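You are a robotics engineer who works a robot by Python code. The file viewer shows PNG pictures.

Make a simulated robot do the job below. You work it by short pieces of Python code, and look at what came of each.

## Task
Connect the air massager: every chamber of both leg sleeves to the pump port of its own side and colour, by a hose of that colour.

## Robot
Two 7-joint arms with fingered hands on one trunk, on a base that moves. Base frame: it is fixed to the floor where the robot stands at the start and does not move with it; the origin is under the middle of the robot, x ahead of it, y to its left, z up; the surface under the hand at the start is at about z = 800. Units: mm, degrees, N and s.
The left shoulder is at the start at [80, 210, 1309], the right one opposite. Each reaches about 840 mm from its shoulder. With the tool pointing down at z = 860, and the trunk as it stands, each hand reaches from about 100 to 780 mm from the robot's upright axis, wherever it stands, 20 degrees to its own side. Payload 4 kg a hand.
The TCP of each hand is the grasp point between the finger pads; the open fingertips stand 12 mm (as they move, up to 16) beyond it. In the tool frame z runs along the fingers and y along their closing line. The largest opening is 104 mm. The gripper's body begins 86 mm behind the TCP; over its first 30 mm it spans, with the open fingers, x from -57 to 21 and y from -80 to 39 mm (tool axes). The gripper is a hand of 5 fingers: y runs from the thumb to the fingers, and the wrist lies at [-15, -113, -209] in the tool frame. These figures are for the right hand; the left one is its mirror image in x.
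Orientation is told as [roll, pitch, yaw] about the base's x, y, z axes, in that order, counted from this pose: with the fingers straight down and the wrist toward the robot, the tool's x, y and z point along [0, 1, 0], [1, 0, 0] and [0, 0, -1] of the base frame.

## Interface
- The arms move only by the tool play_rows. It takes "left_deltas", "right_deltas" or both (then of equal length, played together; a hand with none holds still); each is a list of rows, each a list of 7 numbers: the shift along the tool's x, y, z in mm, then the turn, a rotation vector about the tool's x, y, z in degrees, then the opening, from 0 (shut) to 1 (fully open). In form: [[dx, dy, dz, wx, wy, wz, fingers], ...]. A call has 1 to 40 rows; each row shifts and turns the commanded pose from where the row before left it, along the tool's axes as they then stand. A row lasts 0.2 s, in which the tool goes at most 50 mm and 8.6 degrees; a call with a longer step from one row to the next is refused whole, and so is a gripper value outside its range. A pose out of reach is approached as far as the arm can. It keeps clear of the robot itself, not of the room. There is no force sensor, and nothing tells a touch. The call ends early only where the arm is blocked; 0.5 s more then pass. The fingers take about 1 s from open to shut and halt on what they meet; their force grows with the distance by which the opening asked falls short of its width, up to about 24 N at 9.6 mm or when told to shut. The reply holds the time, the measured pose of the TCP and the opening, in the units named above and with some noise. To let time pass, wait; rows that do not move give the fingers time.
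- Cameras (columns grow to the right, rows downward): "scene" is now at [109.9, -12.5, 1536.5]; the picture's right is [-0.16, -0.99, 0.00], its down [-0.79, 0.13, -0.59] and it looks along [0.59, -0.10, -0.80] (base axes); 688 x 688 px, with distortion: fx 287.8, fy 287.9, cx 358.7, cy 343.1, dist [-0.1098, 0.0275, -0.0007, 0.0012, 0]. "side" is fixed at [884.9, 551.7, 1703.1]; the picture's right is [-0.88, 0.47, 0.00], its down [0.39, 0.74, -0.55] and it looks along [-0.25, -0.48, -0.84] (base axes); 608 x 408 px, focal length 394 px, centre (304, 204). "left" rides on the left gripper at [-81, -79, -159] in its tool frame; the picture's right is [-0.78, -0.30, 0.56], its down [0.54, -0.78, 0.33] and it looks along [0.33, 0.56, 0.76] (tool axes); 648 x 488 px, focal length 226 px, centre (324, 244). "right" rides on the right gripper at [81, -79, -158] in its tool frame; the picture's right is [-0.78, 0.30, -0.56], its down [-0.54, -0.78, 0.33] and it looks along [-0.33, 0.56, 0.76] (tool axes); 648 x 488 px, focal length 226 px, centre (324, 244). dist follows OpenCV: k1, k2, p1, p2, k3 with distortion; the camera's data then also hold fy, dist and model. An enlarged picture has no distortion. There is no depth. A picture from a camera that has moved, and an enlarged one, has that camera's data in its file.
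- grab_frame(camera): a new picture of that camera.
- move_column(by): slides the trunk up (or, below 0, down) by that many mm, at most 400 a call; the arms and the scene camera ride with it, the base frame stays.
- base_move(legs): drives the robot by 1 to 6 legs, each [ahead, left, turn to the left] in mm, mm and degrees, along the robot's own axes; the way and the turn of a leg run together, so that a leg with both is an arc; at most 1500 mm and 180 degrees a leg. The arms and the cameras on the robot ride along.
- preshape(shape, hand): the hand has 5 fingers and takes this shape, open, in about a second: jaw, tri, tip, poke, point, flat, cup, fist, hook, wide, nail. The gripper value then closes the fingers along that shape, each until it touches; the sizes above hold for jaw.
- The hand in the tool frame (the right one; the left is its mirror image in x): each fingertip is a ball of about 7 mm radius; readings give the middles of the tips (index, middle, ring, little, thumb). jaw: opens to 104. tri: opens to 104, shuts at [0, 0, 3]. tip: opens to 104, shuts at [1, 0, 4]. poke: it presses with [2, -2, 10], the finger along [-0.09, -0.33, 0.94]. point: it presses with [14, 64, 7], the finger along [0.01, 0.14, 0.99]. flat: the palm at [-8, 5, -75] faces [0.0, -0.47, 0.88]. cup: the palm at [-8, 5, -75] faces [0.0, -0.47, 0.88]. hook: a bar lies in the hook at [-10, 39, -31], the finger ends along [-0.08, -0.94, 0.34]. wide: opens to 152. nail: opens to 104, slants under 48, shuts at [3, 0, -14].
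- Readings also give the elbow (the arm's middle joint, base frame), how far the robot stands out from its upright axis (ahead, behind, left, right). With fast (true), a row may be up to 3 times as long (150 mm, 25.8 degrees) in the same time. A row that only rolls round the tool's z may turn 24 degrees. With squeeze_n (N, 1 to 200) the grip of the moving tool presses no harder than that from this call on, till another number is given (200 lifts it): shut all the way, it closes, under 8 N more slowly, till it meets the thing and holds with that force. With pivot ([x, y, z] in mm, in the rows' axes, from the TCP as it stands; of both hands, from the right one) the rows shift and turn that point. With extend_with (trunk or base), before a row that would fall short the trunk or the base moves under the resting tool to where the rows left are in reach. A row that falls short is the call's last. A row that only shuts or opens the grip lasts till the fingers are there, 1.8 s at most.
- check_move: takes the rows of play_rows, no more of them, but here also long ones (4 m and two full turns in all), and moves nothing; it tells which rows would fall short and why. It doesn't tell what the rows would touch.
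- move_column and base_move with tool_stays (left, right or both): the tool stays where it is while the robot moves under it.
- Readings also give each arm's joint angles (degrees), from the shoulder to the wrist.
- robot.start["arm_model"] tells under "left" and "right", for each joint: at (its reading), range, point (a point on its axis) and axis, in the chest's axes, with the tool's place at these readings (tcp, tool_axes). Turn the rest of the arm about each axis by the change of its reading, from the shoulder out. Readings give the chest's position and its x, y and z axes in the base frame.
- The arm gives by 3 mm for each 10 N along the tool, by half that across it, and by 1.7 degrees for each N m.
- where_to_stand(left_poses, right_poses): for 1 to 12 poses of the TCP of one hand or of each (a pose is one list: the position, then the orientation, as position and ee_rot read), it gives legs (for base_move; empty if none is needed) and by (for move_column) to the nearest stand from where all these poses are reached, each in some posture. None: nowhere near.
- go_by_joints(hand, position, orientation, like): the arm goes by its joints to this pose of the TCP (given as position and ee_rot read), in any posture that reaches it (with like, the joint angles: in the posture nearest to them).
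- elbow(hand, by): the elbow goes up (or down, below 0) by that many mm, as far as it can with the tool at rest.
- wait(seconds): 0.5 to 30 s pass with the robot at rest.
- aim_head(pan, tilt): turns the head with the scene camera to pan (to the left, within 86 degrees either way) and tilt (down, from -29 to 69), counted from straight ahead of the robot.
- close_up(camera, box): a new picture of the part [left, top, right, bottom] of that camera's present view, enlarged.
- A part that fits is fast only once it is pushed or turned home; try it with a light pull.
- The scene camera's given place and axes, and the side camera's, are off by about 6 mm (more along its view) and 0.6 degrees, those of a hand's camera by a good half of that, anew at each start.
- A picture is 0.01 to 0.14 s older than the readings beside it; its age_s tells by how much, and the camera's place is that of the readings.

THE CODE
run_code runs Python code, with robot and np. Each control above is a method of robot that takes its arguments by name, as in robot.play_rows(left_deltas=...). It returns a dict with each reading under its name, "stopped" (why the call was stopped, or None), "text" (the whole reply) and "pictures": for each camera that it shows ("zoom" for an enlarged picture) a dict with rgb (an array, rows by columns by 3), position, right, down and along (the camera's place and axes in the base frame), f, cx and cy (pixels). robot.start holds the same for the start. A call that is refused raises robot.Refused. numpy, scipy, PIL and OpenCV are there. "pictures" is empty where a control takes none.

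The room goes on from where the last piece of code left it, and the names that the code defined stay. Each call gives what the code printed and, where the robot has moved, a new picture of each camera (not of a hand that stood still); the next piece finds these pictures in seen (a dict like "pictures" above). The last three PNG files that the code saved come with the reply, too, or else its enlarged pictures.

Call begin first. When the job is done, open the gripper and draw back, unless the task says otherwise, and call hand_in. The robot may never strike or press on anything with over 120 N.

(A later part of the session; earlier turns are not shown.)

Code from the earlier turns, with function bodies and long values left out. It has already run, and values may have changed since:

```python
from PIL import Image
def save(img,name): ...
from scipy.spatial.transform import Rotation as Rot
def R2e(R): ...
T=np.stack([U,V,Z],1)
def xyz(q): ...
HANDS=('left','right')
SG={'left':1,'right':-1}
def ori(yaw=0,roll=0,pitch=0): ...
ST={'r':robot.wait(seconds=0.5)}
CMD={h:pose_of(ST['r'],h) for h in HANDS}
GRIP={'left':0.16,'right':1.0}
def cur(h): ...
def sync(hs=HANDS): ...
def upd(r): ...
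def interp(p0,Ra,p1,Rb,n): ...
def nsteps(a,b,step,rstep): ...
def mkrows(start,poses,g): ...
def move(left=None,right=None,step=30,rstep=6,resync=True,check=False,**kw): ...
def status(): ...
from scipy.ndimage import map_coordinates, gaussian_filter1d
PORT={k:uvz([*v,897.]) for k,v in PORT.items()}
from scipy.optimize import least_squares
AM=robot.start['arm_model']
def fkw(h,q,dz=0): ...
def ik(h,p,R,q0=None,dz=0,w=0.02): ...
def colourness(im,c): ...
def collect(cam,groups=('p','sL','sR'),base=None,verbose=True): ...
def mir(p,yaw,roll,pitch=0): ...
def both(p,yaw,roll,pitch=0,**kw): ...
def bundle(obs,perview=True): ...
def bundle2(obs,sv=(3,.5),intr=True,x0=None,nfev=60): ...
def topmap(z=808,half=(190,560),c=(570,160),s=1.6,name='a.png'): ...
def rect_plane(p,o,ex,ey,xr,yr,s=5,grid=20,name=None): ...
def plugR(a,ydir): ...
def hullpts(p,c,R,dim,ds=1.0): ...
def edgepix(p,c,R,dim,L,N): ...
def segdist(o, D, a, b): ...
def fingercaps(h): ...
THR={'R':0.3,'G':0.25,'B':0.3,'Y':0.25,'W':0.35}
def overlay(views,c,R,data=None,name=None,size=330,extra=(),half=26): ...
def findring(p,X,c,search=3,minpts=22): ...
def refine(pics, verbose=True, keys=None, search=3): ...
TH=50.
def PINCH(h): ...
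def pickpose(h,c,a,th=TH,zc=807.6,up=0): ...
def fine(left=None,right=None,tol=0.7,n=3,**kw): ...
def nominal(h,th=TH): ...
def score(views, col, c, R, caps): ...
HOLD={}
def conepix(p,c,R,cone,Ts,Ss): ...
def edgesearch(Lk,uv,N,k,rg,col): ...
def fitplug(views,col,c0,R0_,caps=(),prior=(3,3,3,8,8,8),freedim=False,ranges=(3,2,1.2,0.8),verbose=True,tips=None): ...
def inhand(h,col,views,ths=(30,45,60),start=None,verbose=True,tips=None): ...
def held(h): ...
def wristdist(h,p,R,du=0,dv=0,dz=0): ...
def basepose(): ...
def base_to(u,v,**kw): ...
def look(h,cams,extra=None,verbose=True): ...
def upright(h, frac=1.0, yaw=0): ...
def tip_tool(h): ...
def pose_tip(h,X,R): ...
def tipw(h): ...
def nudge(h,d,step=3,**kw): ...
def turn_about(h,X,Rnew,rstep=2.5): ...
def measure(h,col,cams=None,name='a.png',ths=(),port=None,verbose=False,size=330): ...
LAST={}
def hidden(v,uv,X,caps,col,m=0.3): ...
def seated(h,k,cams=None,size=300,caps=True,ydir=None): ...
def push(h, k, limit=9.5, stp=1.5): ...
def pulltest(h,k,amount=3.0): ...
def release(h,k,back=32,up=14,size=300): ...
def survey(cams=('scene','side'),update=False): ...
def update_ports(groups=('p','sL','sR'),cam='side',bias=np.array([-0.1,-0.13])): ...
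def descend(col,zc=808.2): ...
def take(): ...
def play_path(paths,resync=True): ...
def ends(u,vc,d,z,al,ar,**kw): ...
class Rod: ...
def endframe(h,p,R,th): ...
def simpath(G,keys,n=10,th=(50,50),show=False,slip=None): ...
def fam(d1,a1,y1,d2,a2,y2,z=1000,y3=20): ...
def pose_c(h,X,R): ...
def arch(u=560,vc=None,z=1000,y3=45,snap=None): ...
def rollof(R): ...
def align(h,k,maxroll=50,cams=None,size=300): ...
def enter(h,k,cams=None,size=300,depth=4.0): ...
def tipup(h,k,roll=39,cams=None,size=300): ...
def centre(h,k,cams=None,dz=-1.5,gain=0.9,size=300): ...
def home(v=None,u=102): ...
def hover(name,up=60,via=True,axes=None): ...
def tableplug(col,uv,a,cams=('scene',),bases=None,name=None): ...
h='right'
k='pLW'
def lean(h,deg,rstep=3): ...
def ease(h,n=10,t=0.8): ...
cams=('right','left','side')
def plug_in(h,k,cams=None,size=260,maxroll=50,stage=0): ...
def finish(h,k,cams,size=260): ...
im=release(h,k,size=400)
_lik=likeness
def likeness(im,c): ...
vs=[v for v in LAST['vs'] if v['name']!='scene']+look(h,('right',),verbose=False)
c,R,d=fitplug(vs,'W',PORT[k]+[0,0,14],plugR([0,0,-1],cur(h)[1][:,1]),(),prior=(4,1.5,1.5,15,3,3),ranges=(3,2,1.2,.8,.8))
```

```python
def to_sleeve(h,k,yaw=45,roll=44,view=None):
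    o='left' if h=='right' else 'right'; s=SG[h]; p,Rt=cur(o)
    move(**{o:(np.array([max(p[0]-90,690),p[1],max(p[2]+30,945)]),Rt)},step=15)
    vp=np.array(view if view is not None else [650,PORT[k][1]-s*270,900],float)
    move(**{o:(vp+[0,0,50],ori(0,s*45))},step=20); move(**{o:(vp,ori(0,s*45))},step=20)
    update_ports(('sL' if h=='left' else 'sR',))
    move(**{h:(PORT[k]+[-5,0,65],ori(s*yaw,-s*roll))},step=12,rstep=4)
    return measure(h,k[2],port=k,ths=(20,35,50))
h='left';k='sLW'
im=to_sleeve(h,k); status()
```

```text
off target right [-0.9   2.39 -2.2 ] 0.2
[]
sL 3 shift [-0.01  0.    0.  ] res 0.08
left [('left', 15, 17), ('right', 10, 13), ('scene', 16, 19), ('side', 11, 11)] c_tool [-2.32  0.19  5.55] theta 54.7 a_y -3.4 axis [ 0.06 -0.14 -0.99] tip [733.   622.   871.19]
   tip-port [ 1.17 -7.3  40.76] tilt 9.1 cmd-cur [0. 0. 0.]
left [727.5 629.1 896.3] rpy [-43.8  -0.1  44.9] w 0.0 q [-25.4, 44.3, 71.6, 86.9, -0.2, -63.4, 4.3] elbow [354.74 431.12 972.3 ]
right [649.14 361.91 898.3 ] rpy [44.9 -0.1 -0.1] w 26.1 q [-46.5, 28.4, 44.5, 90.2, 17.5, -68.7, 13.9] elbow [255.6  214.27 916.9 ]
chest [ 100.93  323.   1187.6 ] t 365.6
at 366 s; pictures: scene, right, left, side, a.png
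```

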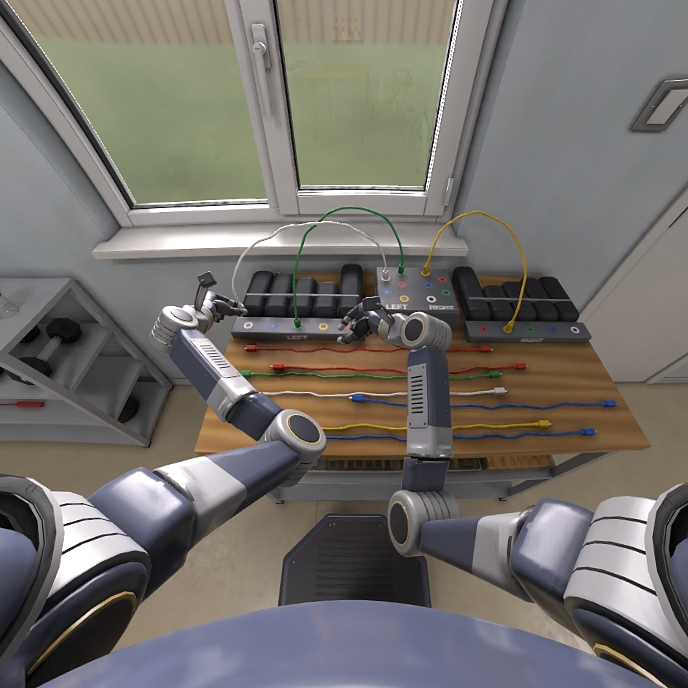

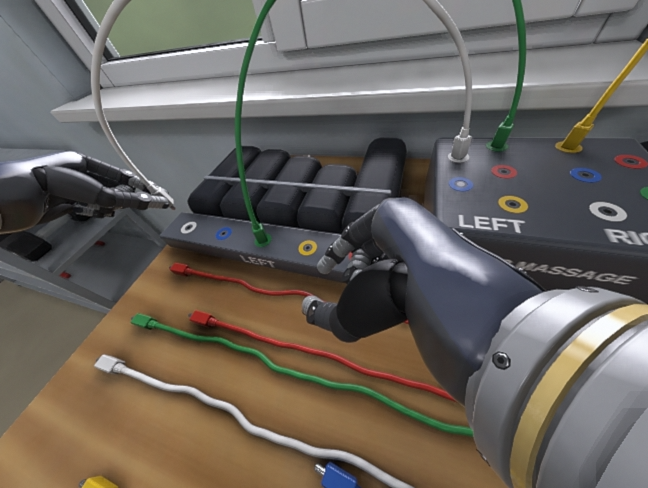

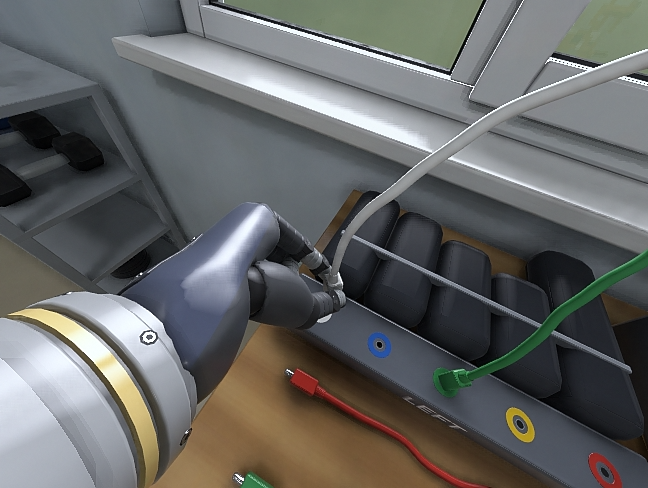

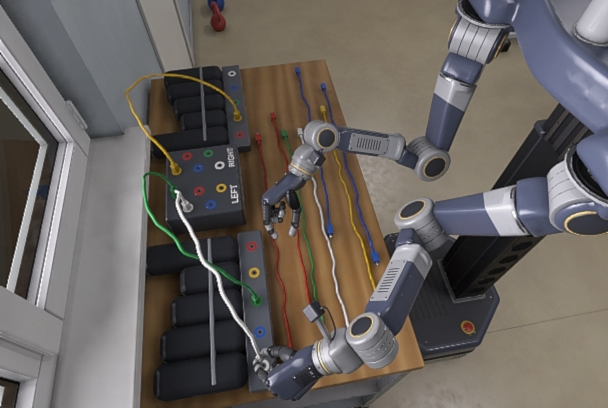

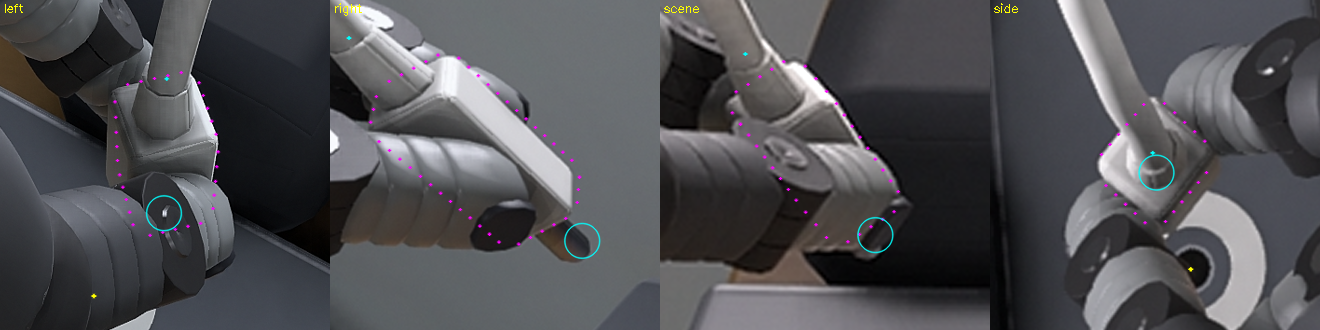

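```python
def likeness(im,c):
    if c!='W': return _lik(im,c)
    im=im.astype(float); x=im[...,2]-0.7*np.abs(im[...,0]-im[...,2])-0.7*np.abs(im[...,1]-im[...,2])
    return np.log(np.maximum(x,15)/60)
_es=edgesearch
def edgesearch(Lk,uv,N,k,rg,col):
    if col!='W': return _es(Lk,uv,N,k,rg,col)
    tt=np.arange(-rg-.6,rg+.61,0.1); Pp=uv[:,None,:]+N[:,None,:]*(tt[None,:,None]*k[:,None,None])-0.5
    pr=map_coordinates(Lk,[Pp[...,1],Pp[...,0]],order=1,cval=np.nan); ok=~np.isnan(pr).any(1); pr=np.nan_to_num(pr)
    g=-gaussian_filter1d(np.exp(pr*.7),1.5,axis=1,order=1,mode='nearest'); w=g*np.exp(-0.5*(tt/(rg*1.5))**2); J=[]
    for a,p_ in zip(w,pr):
        pk=[j for j in range(5,len(tt)-5) if a[j]>=a[j-1] and a[j]>a[j+1] and a[j]>0.35*a[5:-5].max() and p_[j-4]>0.15]
        J.append(pk[-1] if pk else -1)
    J=np.array(J); ok&=J>0; J=np.where(J>0,J,6); ii=np.arange(len(uv))
    return uv+N*(tt[J]*k)[:,None], ok&(pr[ii,J-4]-pr[ii,J+4]>0.15)
vs=LAST['vs']
for v in vs: v.pop('LW',None)
c,R=inhand(h,'W',vs,start=held(h),ths=(45,)); i0=overlay(vs,c,R,size=300)
im=align(h,k); save(np.concatenate([i0,im],0),'a.png')
```

```text
left [('left', 15, 15), ('right', 44, 50), ('scene', 20, 23), ('side', 18, 20)] c_tool [-1.87 -0.11  5.21] theta 53.0 a_y -5.0 axis [ 0.02 -0.14 -0.99] tip [731.44 622.19 871.09]
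hand [-36.98  -5.06  44.59]
left [('left', 12, 13), ('right', 34, 39), ('scene', 15, 15), ('side', 7, 11)] c_tool [-0.74  1.2   5.54] theta 50.8 a_y 1.0 axis [ 0.05  0.1  -0.99] tip [733.29 631.76 838.  ]
   tip-port [1.46 2.46 7.57] tilt 6.3 cmd-cur [0. 0. 0.]
left [('left', 13, 14), ('right', 37, 41), ('scene', 16, 17), ('side', 5, 7)] c_tool [-1.12  0.33  5.93] theta 51.5 a_y -0.3 axis [ 0.04  0.07 -1.  ] tip [732.16 629.87 832.88]
   tip-port [0.32 0.56 2.45] tilt 4.8 cmd-cur [-0.73 -2.12 -0.17]
at 369 s; pictures: scene, left, side, a.png
```

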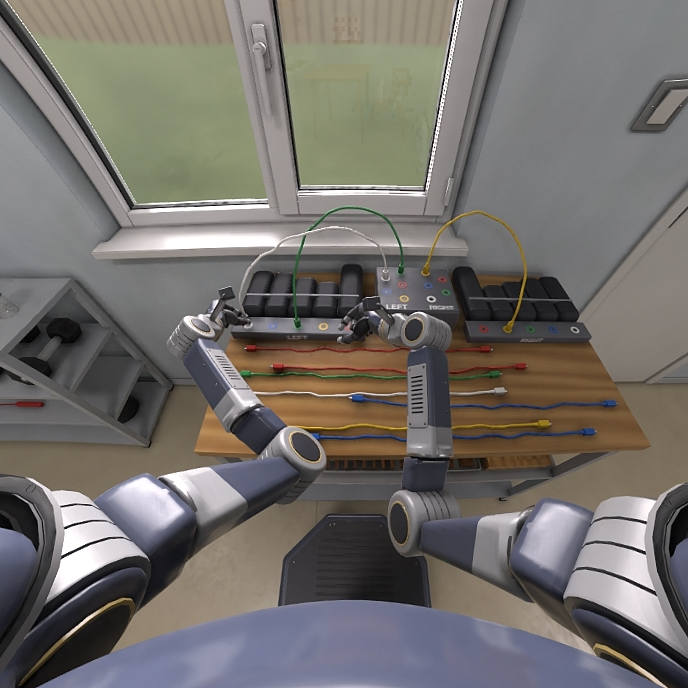

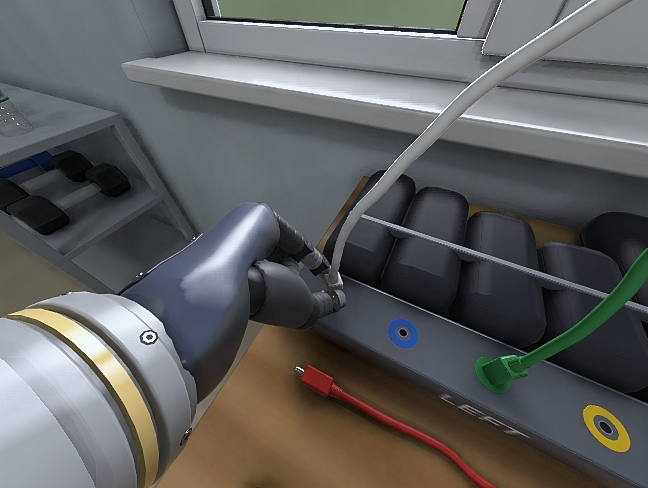

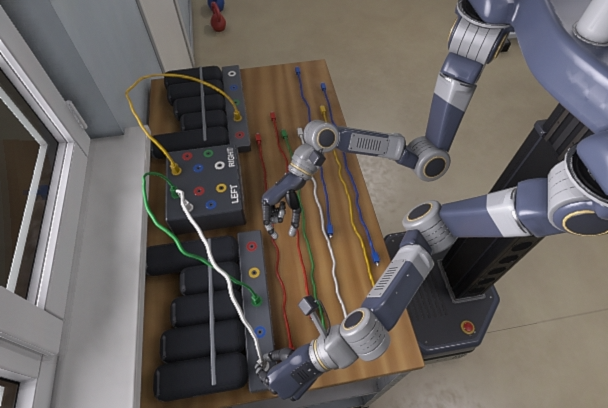

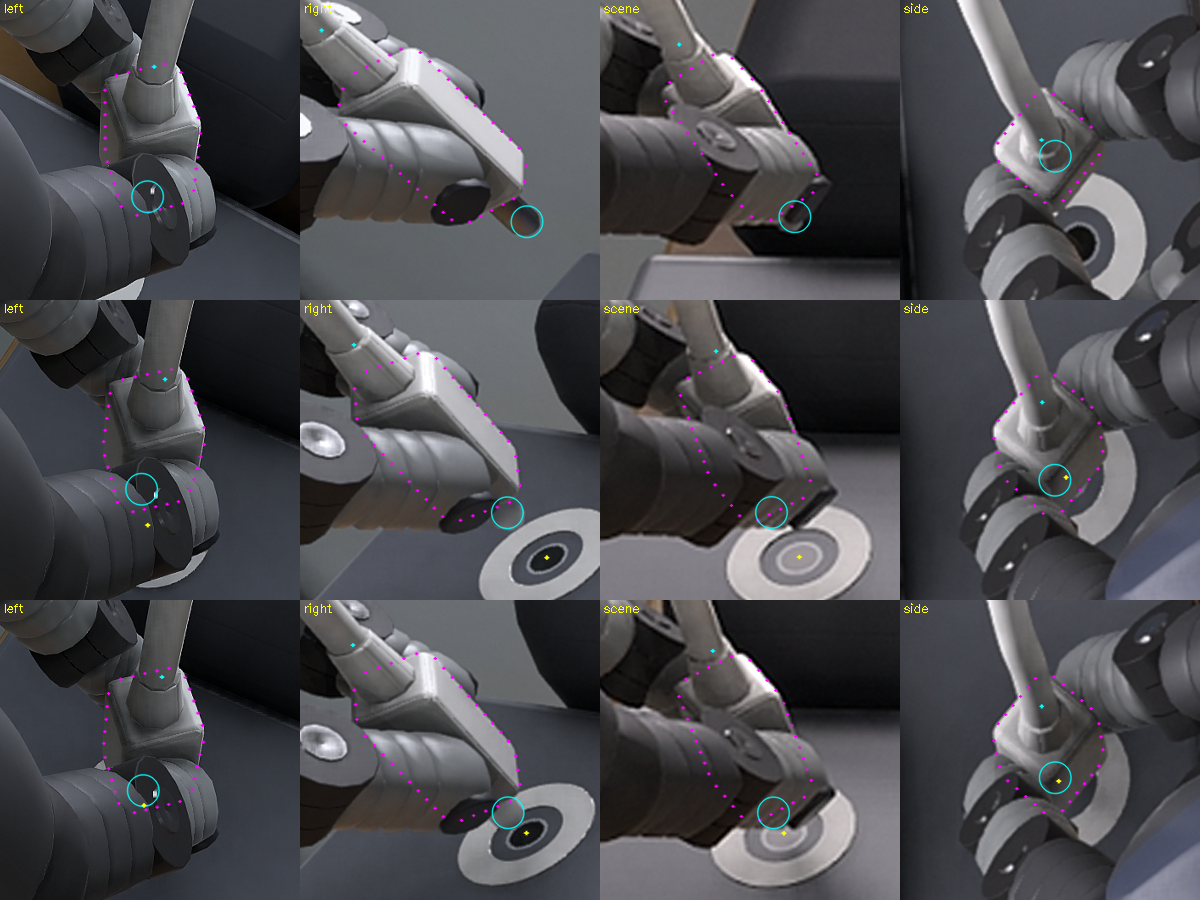

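```python
ok=plug_in(h,k,stage=1); print(ok)
if ok:
    a=np.array(Image.open('a.png')); pulltest(h,k); im=release(h,k,size=346)[:,:1038]
    save(np.concatenate([a[:,:1038],im],0),'a.png')
```

```text
left [('left', 10, 11), ('right', 18, 27), ('scene', 11, 13), ('side', 0, 0)] c_tool [0.3  1.95 6.79] theta 50.4 a_y -1.9 axis [ 0.01  0.07 -1.  ] tip [731.44 630.74 823.09]
   tip-port [-0.4   1.43 -7.34] tilt 4.0 cmd-cur [-0.03 -1.8  -1.32]
need 2.6 e0 -1.3 [(-0.8, -3.6), (-0.4, -4.7), (-0.1, -5.9), (0.3, -7.0), (1.0, -7.8), (5.5, -4.8), (5.5, -6.3), (5.8, -7.5), (6.6, -8.2)]
sLW [('left', 9, 10), ('right', 26, 29), ('scene', 12, 13), ('side', 0, 0)] tip-port [  0.33  -0.91 -10.62] tilt 1.9 cur z 844.8 cmd-cur [-1.7  -0.99 -8.22]
True
pull: hand rose 3.1 cmd-cur [-1.04 -0.56  1.4 ]
sLW [('right', 48, 48), ('scene', 17, 19), ('side', 0, 0)] tip-port [-0.19 -1.25 -9.63] tilt 3.5 cur z 862.1 cmd-cur [0. 0. 0.]
at 382 s; pictures: scene, left, side, a.png
```

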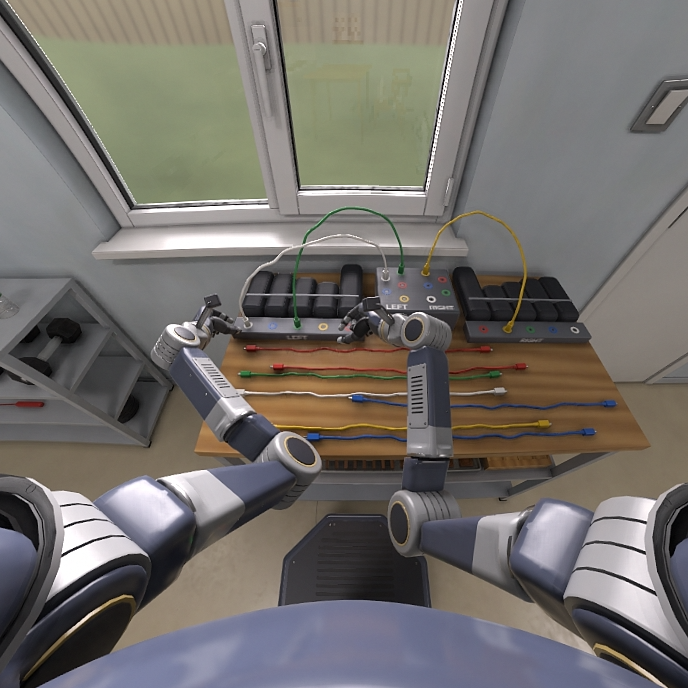

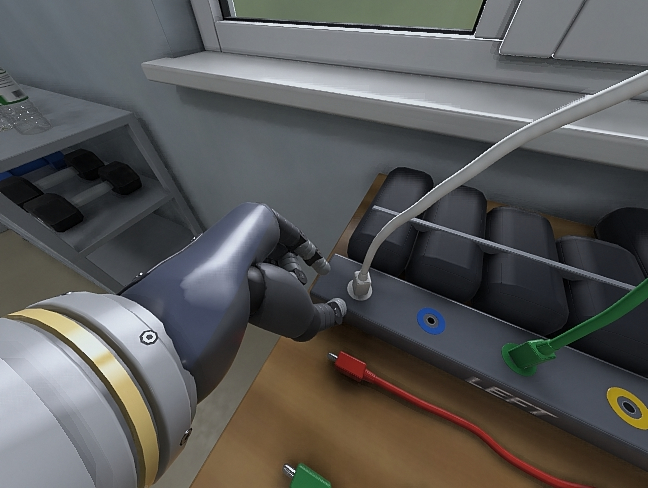

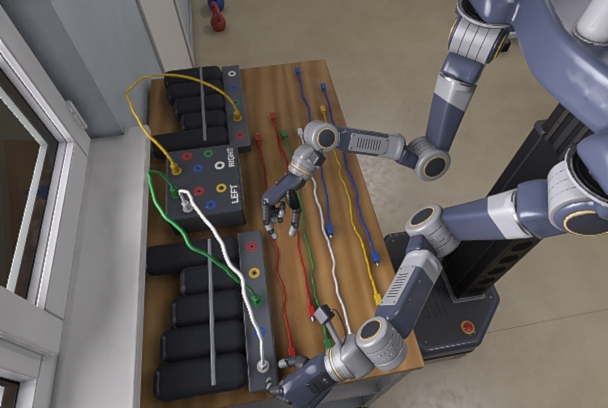

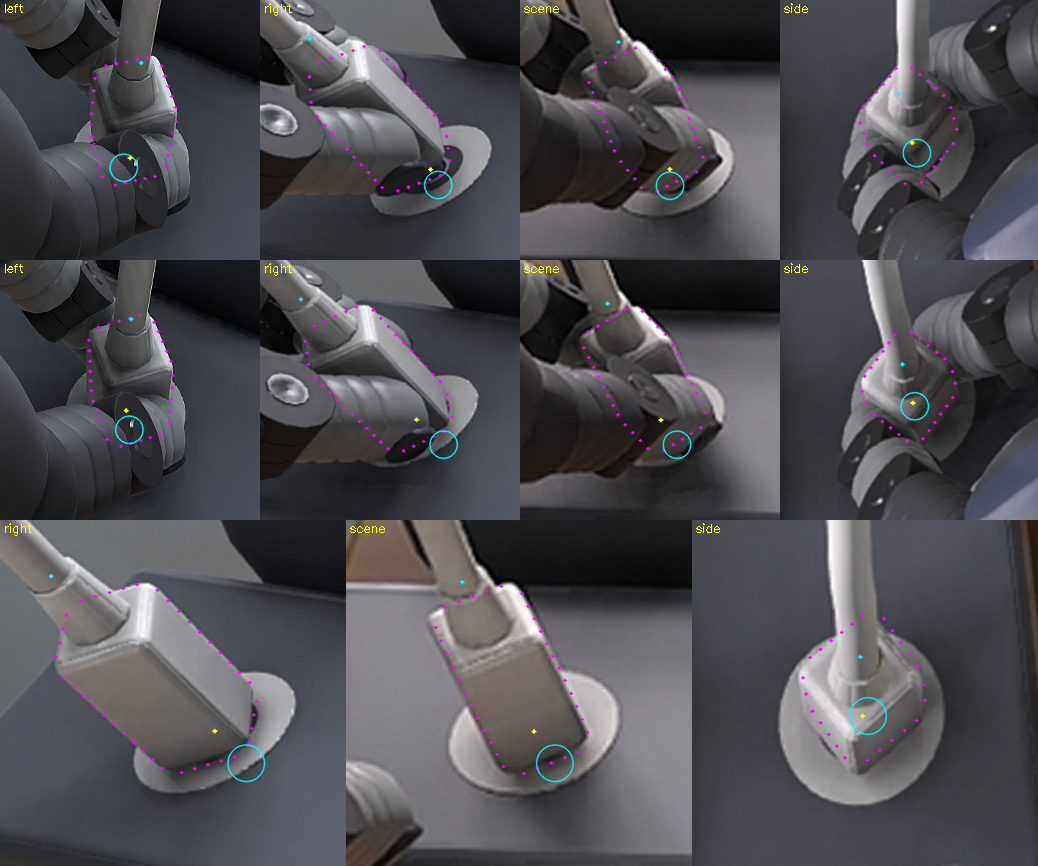

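```python
def repost(h,q3=-30):
    p,R=cur(h); q=np.array(ST['r'][h+'_joint angles'])
    if abs(q[2]-q3)<22: return
    rg=np.array(AM[h]['range']); n=int(np.ceil(abs(q[2]-q3)/30))
    for t3 in np.linspace(q[2],q3,n+1)[1:]:
        def f(x):
            a,A,_=fkw(h,x); return np.r_[a-p,3*Rot.from_matrix(A.T@R).as_rotvec(degrees=True),(x[2]-t3)*.3]
        q=least_squares(f,np.clip(q,rg[:,0]+.2,rg[:,1]-.2),bounds=(rg[:,0],rg[:,1])).x
        try: upd(robot.go_by_joints(hand=h,position=[float(x) for x in xyz(p)],orientation=[float(x) for x in R2e(T@R)],like=[float(x) for x in q]))
        except robot.Refused as e: print('refused',e); break
        q=np.array(ST['r'][h+'_joint angles'])
    sync([h])
def home(v=None,u=102):
    b=basepose()[1]; tg={}
    for h in HANDS:
        p,R=cur(h); tg[h]=(np.array([min(p[0],max(p[0]-90,600)),p[1],max(p[2],900)]),R)
    move(**tg,step=20)
    move(**{h:(np.array([580,b+SG[h]*260,940]),ori(0,-SG[h]*10)) for h in HANDS},step=30,rstep=7)
    if v is not None: base_to(u,v)
    for h in HANDS: repost(h)
home(200); status()
im=hover('RB'); save(im,'a.png'); status()
```

```text
off target right [-0.86 -2.72 -1.1 ] 0.2
[]
base [ 99.7 202.3   0.6]
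left [581.59 458.46 940.9 ] rpy [-10.1   0.2  -0.2] w 24.6 q [41.2, 29.4, -27.0, 110.6, 29.4, -98.6, 4.4] elbow [270.23 504.18 917.2 ]
right [582.24 -60.65 939.5 ] rpy [10.2  0.   0. ] w 26.1 q [46.5, 29.9, -32.3, 111.0, 31.1, -97.1, 6.0] elbow [ 265.89 -113.18  918.5 ]
chest [ 100.37  198.85 1188.3 ] t 396.6
plug R [611.57 527.72 804.95] [0.   1.   0.01] [('left', 54, 58)]
plug R [ 622.48 -109.93  804.68] [ 0.06 -1.    0.  ] [('right', 52, 54)]
left [610.83 523.79 870.1 ] rpy [50.3  0.4 -0.2] w 19.8 q [40.5, 21.2, -59.3, 98.2, -34.7, -82.1, -0.5] elbow [240.07 489.55 903.1 ]
right [ 619.65 -105.9   870.7 ] rpy [-50.3  -0.1   0.3] w 19.6 q [41.8, 27.5, -68.2, 96.5, -30.8, -87.3, 6.7] elbow [ 266.78 -112.68  917.9 ]
chest [ 100.37  198.85 1188.  ] t 401.4
at 401 s; pictures: scene, right, left, side, a.png
```

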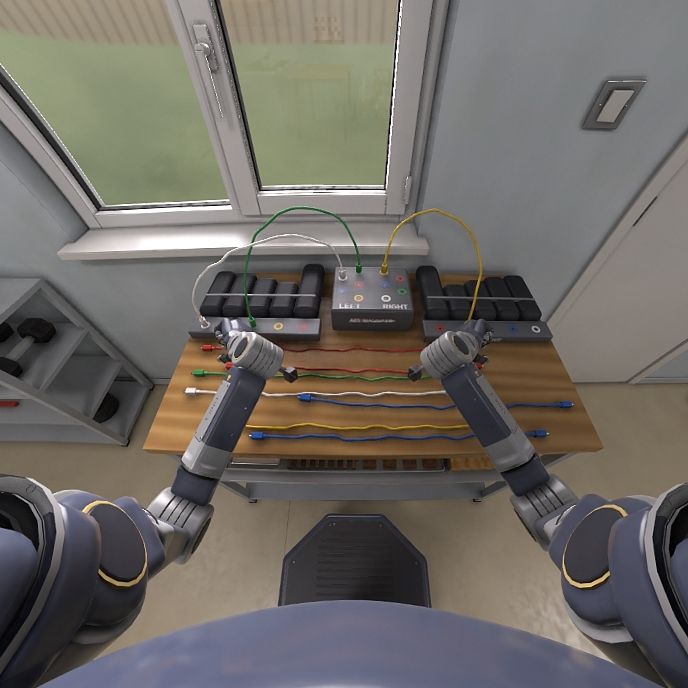

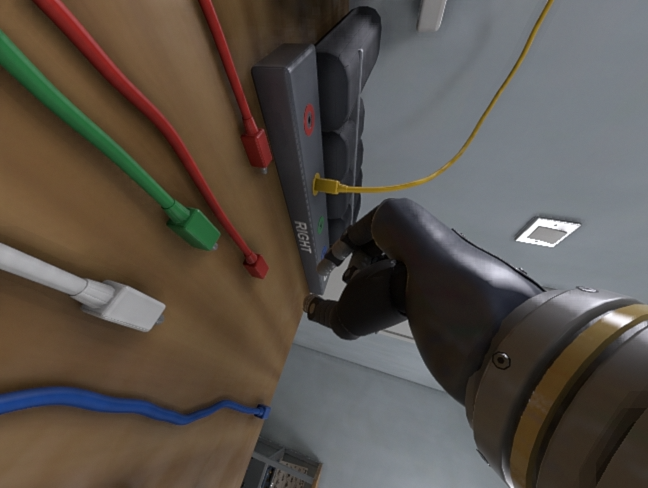

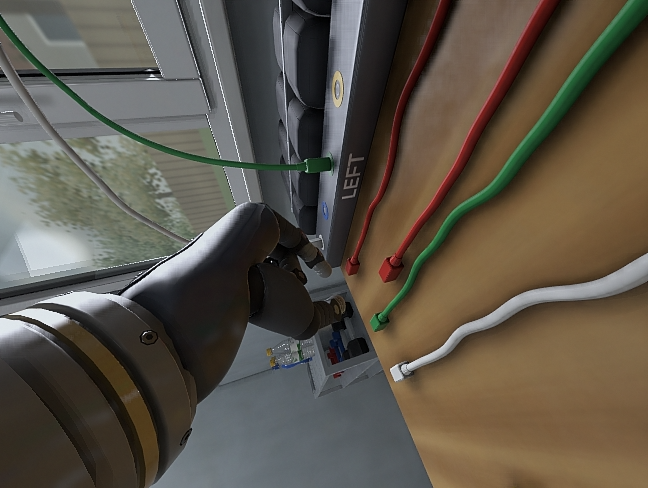

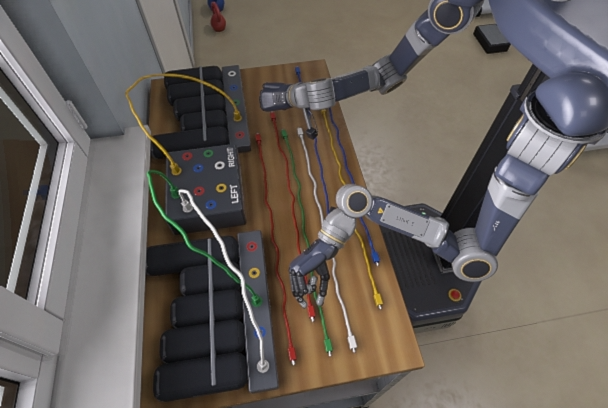

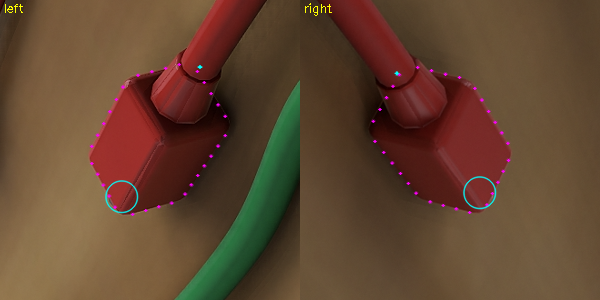

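```python
def arch(u=545,vc=None,z=1000):
    pl,pr=cur('left')[0],cur('right')[0]; L=np.linalg.norm(pl-pr)+2; v0=(pl[1]+pr[1])/2; vc=basepose()[1] if vc is None else vc; f=L/632
    move(**{h:(cur(h)[0]+[0,-SG[h]*3,850-cur(h)[0][2]],cur(h)[1]) for h in HANDS},step=12)
    keys=[(620,885,-3,5,0),(585,950,12,28,.3),(500,z,52,50,.7),(420,z,78,50,.9),(360,z,104,45,1),(310,z,99,20,1)]
    paths={h:[] for h in HANDS}; last={h:CMD[h] for h in HANDS}
    for d,zz,al,yw,s_ in keys:
        tg={h:(np.array([u,v0+(vc-v0)*s_+SG[h]*d*f/2,zz]),ori(SG[h]*yw,SG[h]*(TH-al))) for h in HANDS}
        n=max(nsteps(last[h],tg[h],22,6) for h in HANDS)
        for h in HANDS: paths[h]+=interp(*last[h],*tg[h],n)
        last=tg
    t=robot.check_move(**{h+'_deltas':mkrows(CMD[h],paths[h][:40],GRIP[h]) for h in HANDS})['text']
    if not t.startswith('every row'): print(t); return False
    play_path(paths); return True
def both_inhand(col,size=250):
    ims=[]
    for h in HANDS:
        vs=look(h,(h,'scene','side'),verbose=False); c,R=inhand(h,col,vs); ims.append(overlay(vs,c,R,size=size))
    return np.concatenate(ims,1)
i1=descend('R'); i2=take()
if arch(): save(both_inhand('R'),'a.png')
status()
```

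```text
off target right [-0.35  3.71 -0.89] 0.4
[]
plug R [612.8  528.99 806.46] [-0.01  1.    0.02] [('left', 50, 51)]
plug R [ 621.8  -108.6   806.02] [ 0.07 -1.    0.  ] [('right', 30, 30)]
off target left [-1.69 -2.64  1.61] 0.4
[]
{'left': array([-0.2, -0.7,  1.6]), 'right': array([-0.8, -0.4,  0.8])}
off target left [ 1.33  2.12 -2.9 ] 0.4
[]
left 7.2 [-0.8, 10.4, 3.8] [0.0, -12.1, 3.7]
right 8.0 [1.4, 12.2, 4.8] [-0.5, -10.6, 3.2]
left [('left', 11, 12), ('scene', 21, 39), ('side', 12, 12)] c_tool [-1.1  -0.55  3.35] theta 44.8 a_y -1.5 axis [-0.   -0.07 -1.  ] tip [545.62 347.88 973.88]
right [('right', 6, 12), ('scene', 16, 22), ('side', 45, 51)] c_tool [-0.9   2.94  4.46] theta 44.7 a_y 3.1 axis [ 0.08  0.05 -1.  ] tip [549.62  55.08 974.01]
left [545.09 352.7  998.2 ] rpy [-48.8   0.1  20.3] w 8.0 q [-36.2, 15.2, 57.6, 129.6, 28.5, -94.6, 25.7] elbow [224.15 357.99 896.6 ]
right [ 544.17   52.32 1000.5 ] rpy [ 49.5   0.1 -20.3] w 6.6 q [-39.5, 15.2, 60.9, 130.2, 28.3, -94.2, 26.0] elbow [222.4   49.13 893.8 ]
chest [ 101.21  198.18 1188.7 ] t 417.3
at 418 s; pictures: scene, right, left, side, a.png
```

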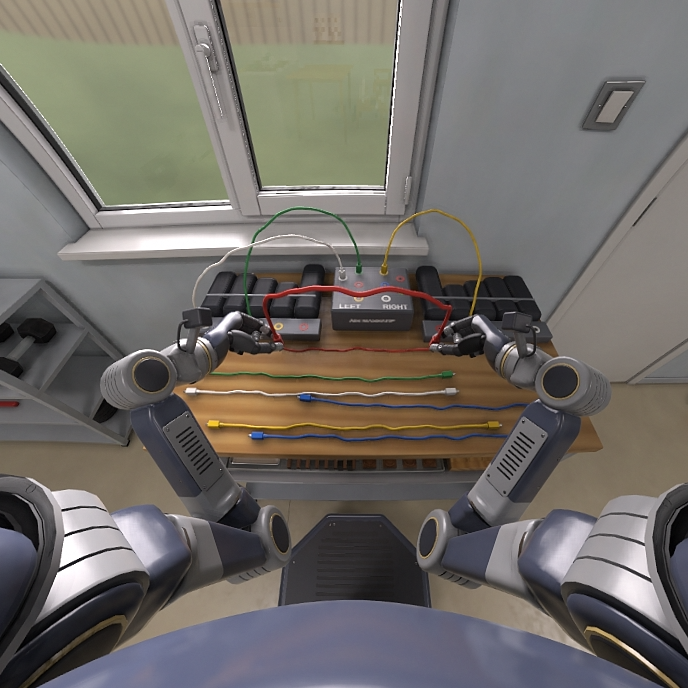

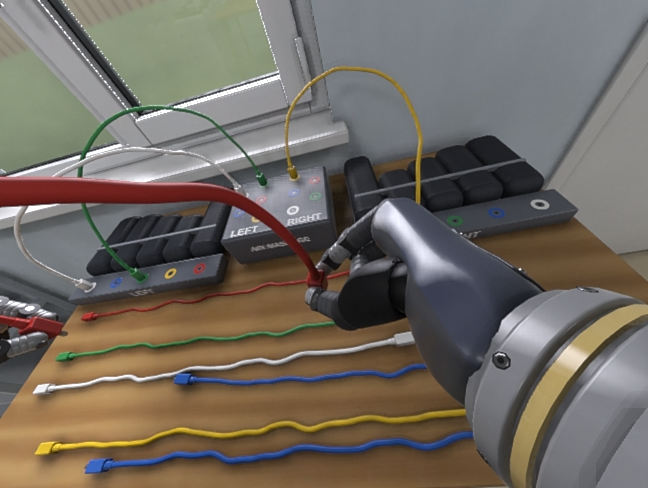

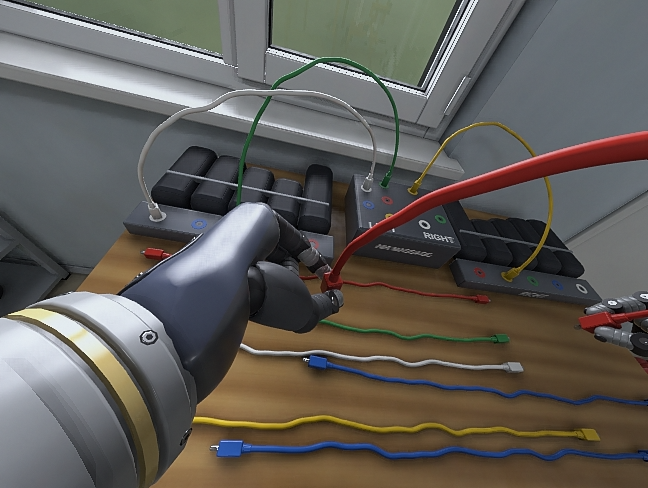

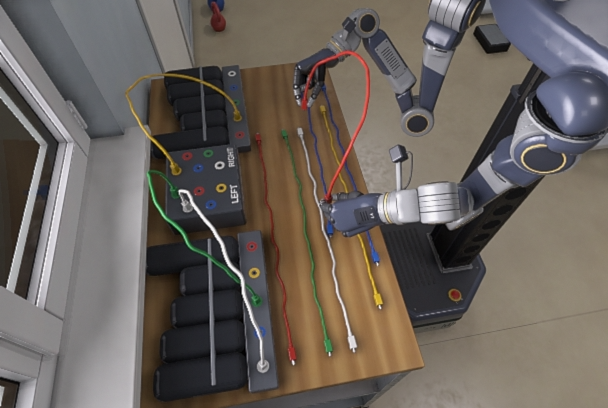

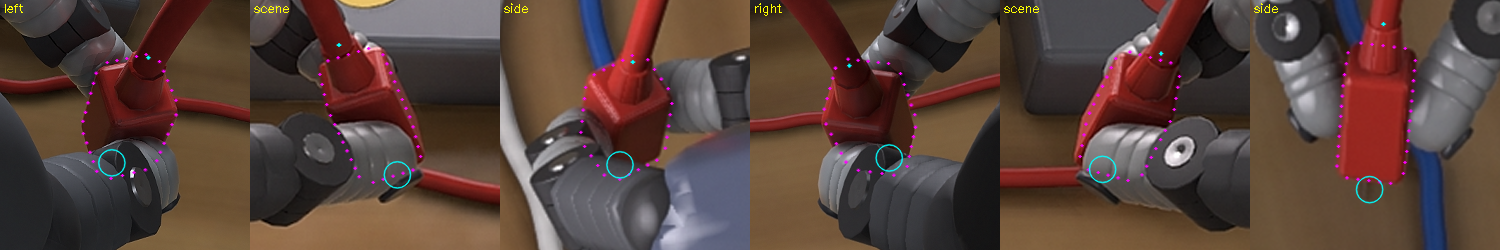

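```python
def to_pump(h,k,yaw=60,roll=46,other=None,base=None,oroll=46,oyaw=10):
    o='left' if h=='right' else 'right'; s=SG[h]; P_=PORT[k]
    base_to(102,base if base is not None else P_[1]-s*100)
    op=np.array(other if other is not None else [675,P_[1]-s*235,940],float)
    update_ports(('p',))
    move(**{h:(np.array([680,P_[1]+s*10,990]),ori(s*(yaw-15),-s*roll)),o:(np.array([590,P_[1]-s*280,975]),ori(-s*oyaw,s*oroll))},step=22)
    move(**{h:(P_+[-12,0,70],ori(s*yaw,-s*roll)),o:(op,ori(-s*oyaw,s*oroll))},step=14)
    return measure(h,k[2],port=k,ths=(25,40,55),size=300)
h='left';k='pRR'
im=to_pump(h,k); status()
```

```text
base [ 98.1 -18.8  -0.9]
p 8 shift [-0.01  0.01  0.  ] res 0.03
off target left [ 1.73  0.66 -3.1 ] 0.4
[]
off target right [-0.48 -0.9   3.1 ] 0.3
[]
off target left [-2.53  2.38  2.49] 0.2
[]
off target right [-0.42  2.97 -2.5 ] 0.3
[]
left [('left', 10, 11), ('right', 23, 25), ('scene', 0, 0), ('side', 7, 7)] c_tool [-2.03 -0.49  5.44] theta 43.3 a_y -0.4 axis [-0.02  0.   -1.  ] tip [860.87  78.74 931.78]
   tip-port [-10.52  -0.67  47.16] tilt 0.9 cmd-cur [0. 0. 0.]
left [856.86  81.79 957.1 ] rpy [-45.9   0.   60.2] w 7.0 q [-33.1, 55.2, 40.3, 59.2, -49.9, -50.1, 79.5] elbow [ 373.23   46.4  1004.5 ]
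right [ 674.58 -152.61  937.5 ] rpy [46.1  0.  -9.7] w 6.4 q [-27.4, 34.0, 50.5, 94.2, 21.1, -84.7, 3.9] elbow [ 308.24 -145.47  932.6 ]
chest [ 102.78  -20.55 1189.1 ] t 427.1
at 428 s; pictures: scene, right, left, side, a.png
```

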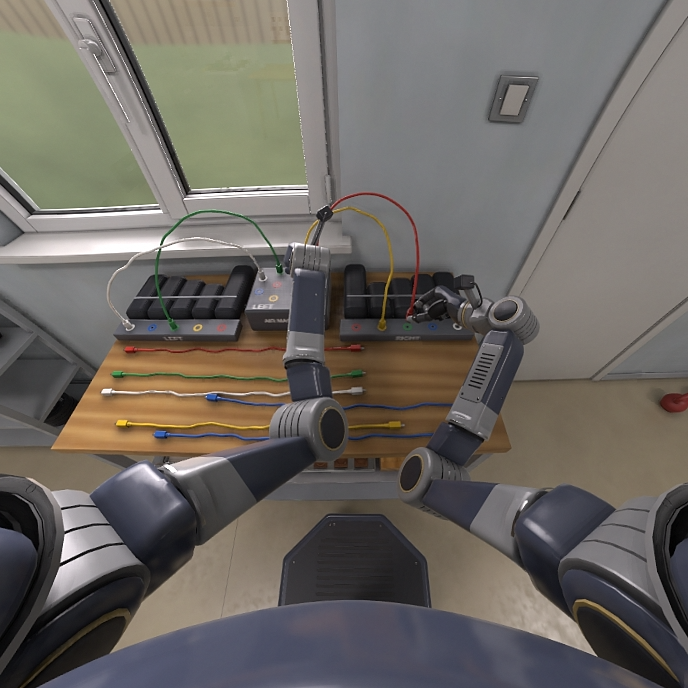

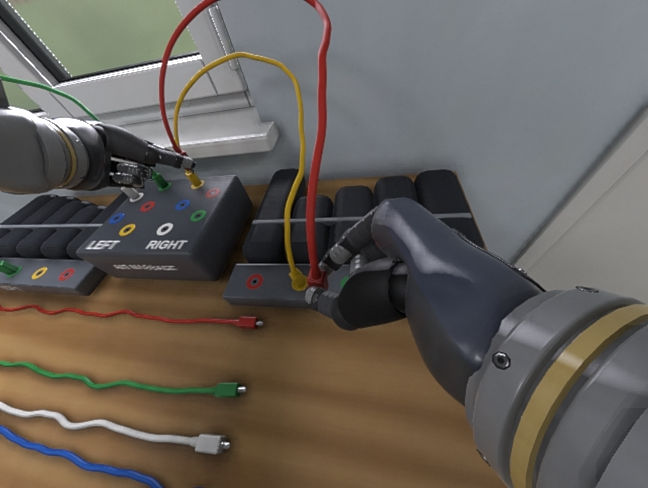

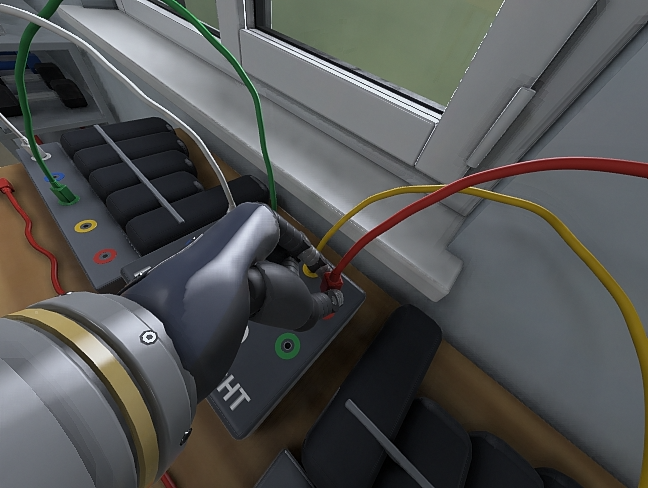

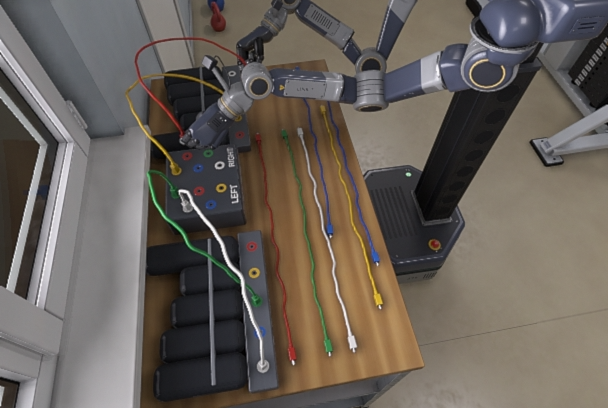

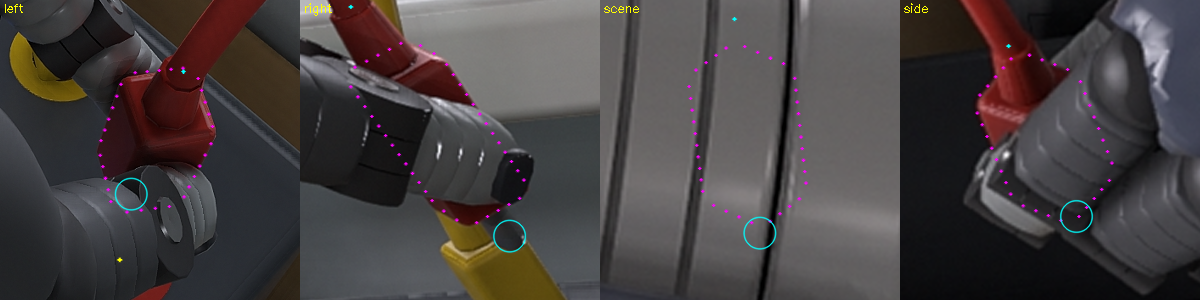

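```python
cams=('left','right','side')
def let_go(h,k):
    a=np.array(Image.open('a.png')); pulltest(h,k); im=release(h,k,size=260); w=max(a.shape[1],im.shape[1])
    save(np.concatenate([np.pad(i,((0,0),(0,w-i.shape[1]),(0,0))) for i in (a[-520:],im)],0),'a.png')
ok=plug_in(h,k,cams); print(ok)
if ok: let_go(h,k)
```

```text
hand [-46.72  -0.4   60.2 ]
off target left [-0.27 -3.17 -0.37] 0.2
[]
left [('left', 10, 13), ('right', 24, 28), ('side', 9, 12)] c_tool [-0.76  1.43  7.16] theta 45.6 a_y 0.6 axis [ 0.04 -0.01 -1.  ] tip [873.34  77.59 891.16]
   tip-port [ 1.95 -1.82  6.55] tilt 2.4 cmd-cur [0. 0. 0.]
left [('left', 11, 14), ('right', 22, 23), ('side', 10, 14)] c_tool [-0.43  1.17  6.87] theta 45.3 a_y 0.6 axis [ 0.04 -0.   -1.  ] tip [871.44  80.38 885.21]
   tip-port [0.05 0.97 0.6 ] tilt 2.1 cmd-cur [-0.64 -0.91  1.85]
left [('left', 9, 14), ('right', 23, 24), ('side', 9, 12)] c_tool [-0.64 -0.62  5.7 ] theta 44.2 a_y -7.2 axis [-0.05 -0.11 -0.99] tip [869.7   76.72 880.31]
   tip-port [-1.69 -2.69 -4.3 ] tilt 6.9 cmd-cur [-2.35 -1.6  -1.15]
not in the hole
False
at 439 s; pictures: scene, left, side, a.png
```

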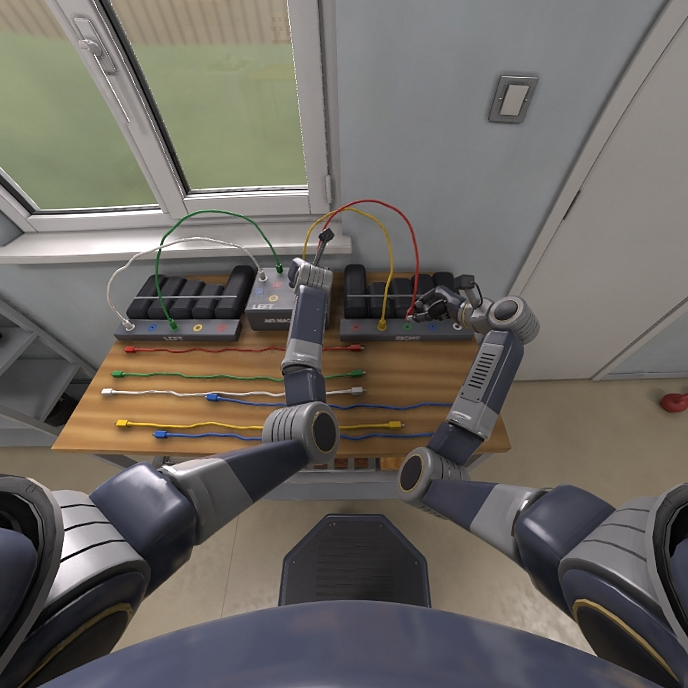

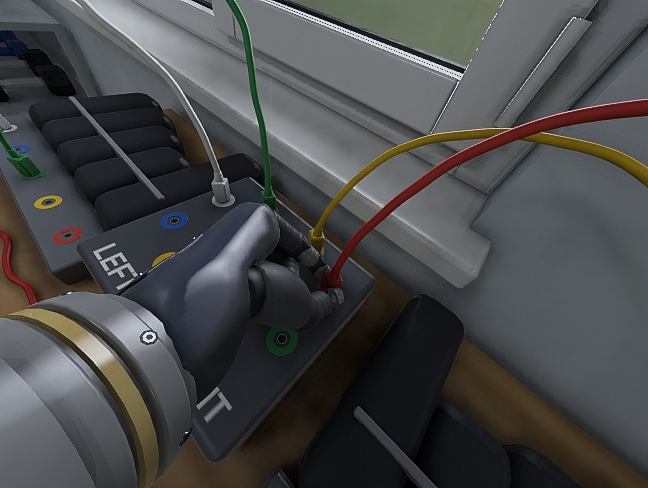

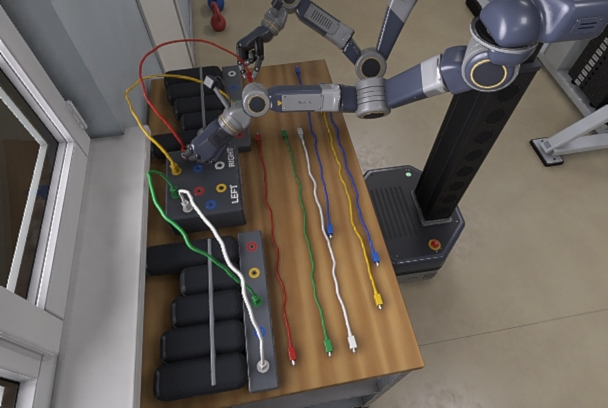

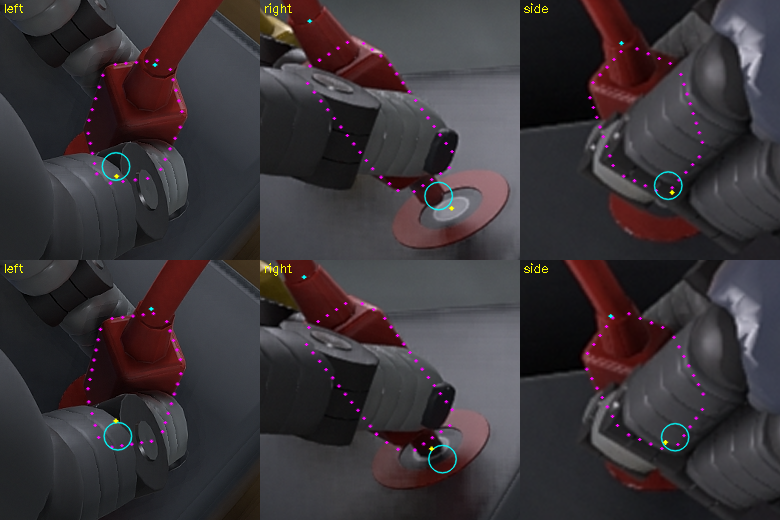

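```python
vs=LAST['vs']
def fit_anchor(h,k,vs,z0=None):
    # fit with the plug's axis held to the hole's centre: free are depth, tilt and twist
    c,R=held(h); best=None
    for dep in (z0 or (-2,-4,-6)):
        R1=plugR(PORT[k]+[0,0,-3]-np.r_[(c[:2]+PORT[k][:2])/2,c[2]],R[:,1]); c1=PORT[k]+[0,0,dep]-R1[:,0]*23
        virt=dict(position=PORT[k]+[0,0,5000.],along=np.array([0,0,-1.]),right=np.array([0,-1.,0]),down=np.array([-1.,0,0]),f=5000.,cx=0,cy=0)
        c2,R2,d=fitplug(vs,k[2],c1,R1,fingercaps(h),prior=(3,1.5,1.5,8,6,6),ranges=(3,2,1.2,.8,.8),verbose=False,tips=[(virt,np.zeros(2))]); s=sum(a[1] for a in d)
        if best is None or s>best[0]: best=(s,c2,R2,d)
    s,c,R,d=best; print('anchored',d,'tip-port',c+R[:,0]*23-PORT[k],'axis',R[:,0]); return c,R,s
c,R,s_=fit_anchor(h,k,vs)
overlay(vs,c,R,size=450,extra=[PORT[k]],name='a.png')
```

```text
anchored [('left', 11, 14), ('right', 20, 22), ('side', 11, 16)] tip-port [ 0.06 -0.11 -4.68] axis [ 0.02 -0.03 -1.  ]
at 439 s; pictures: a.png
```

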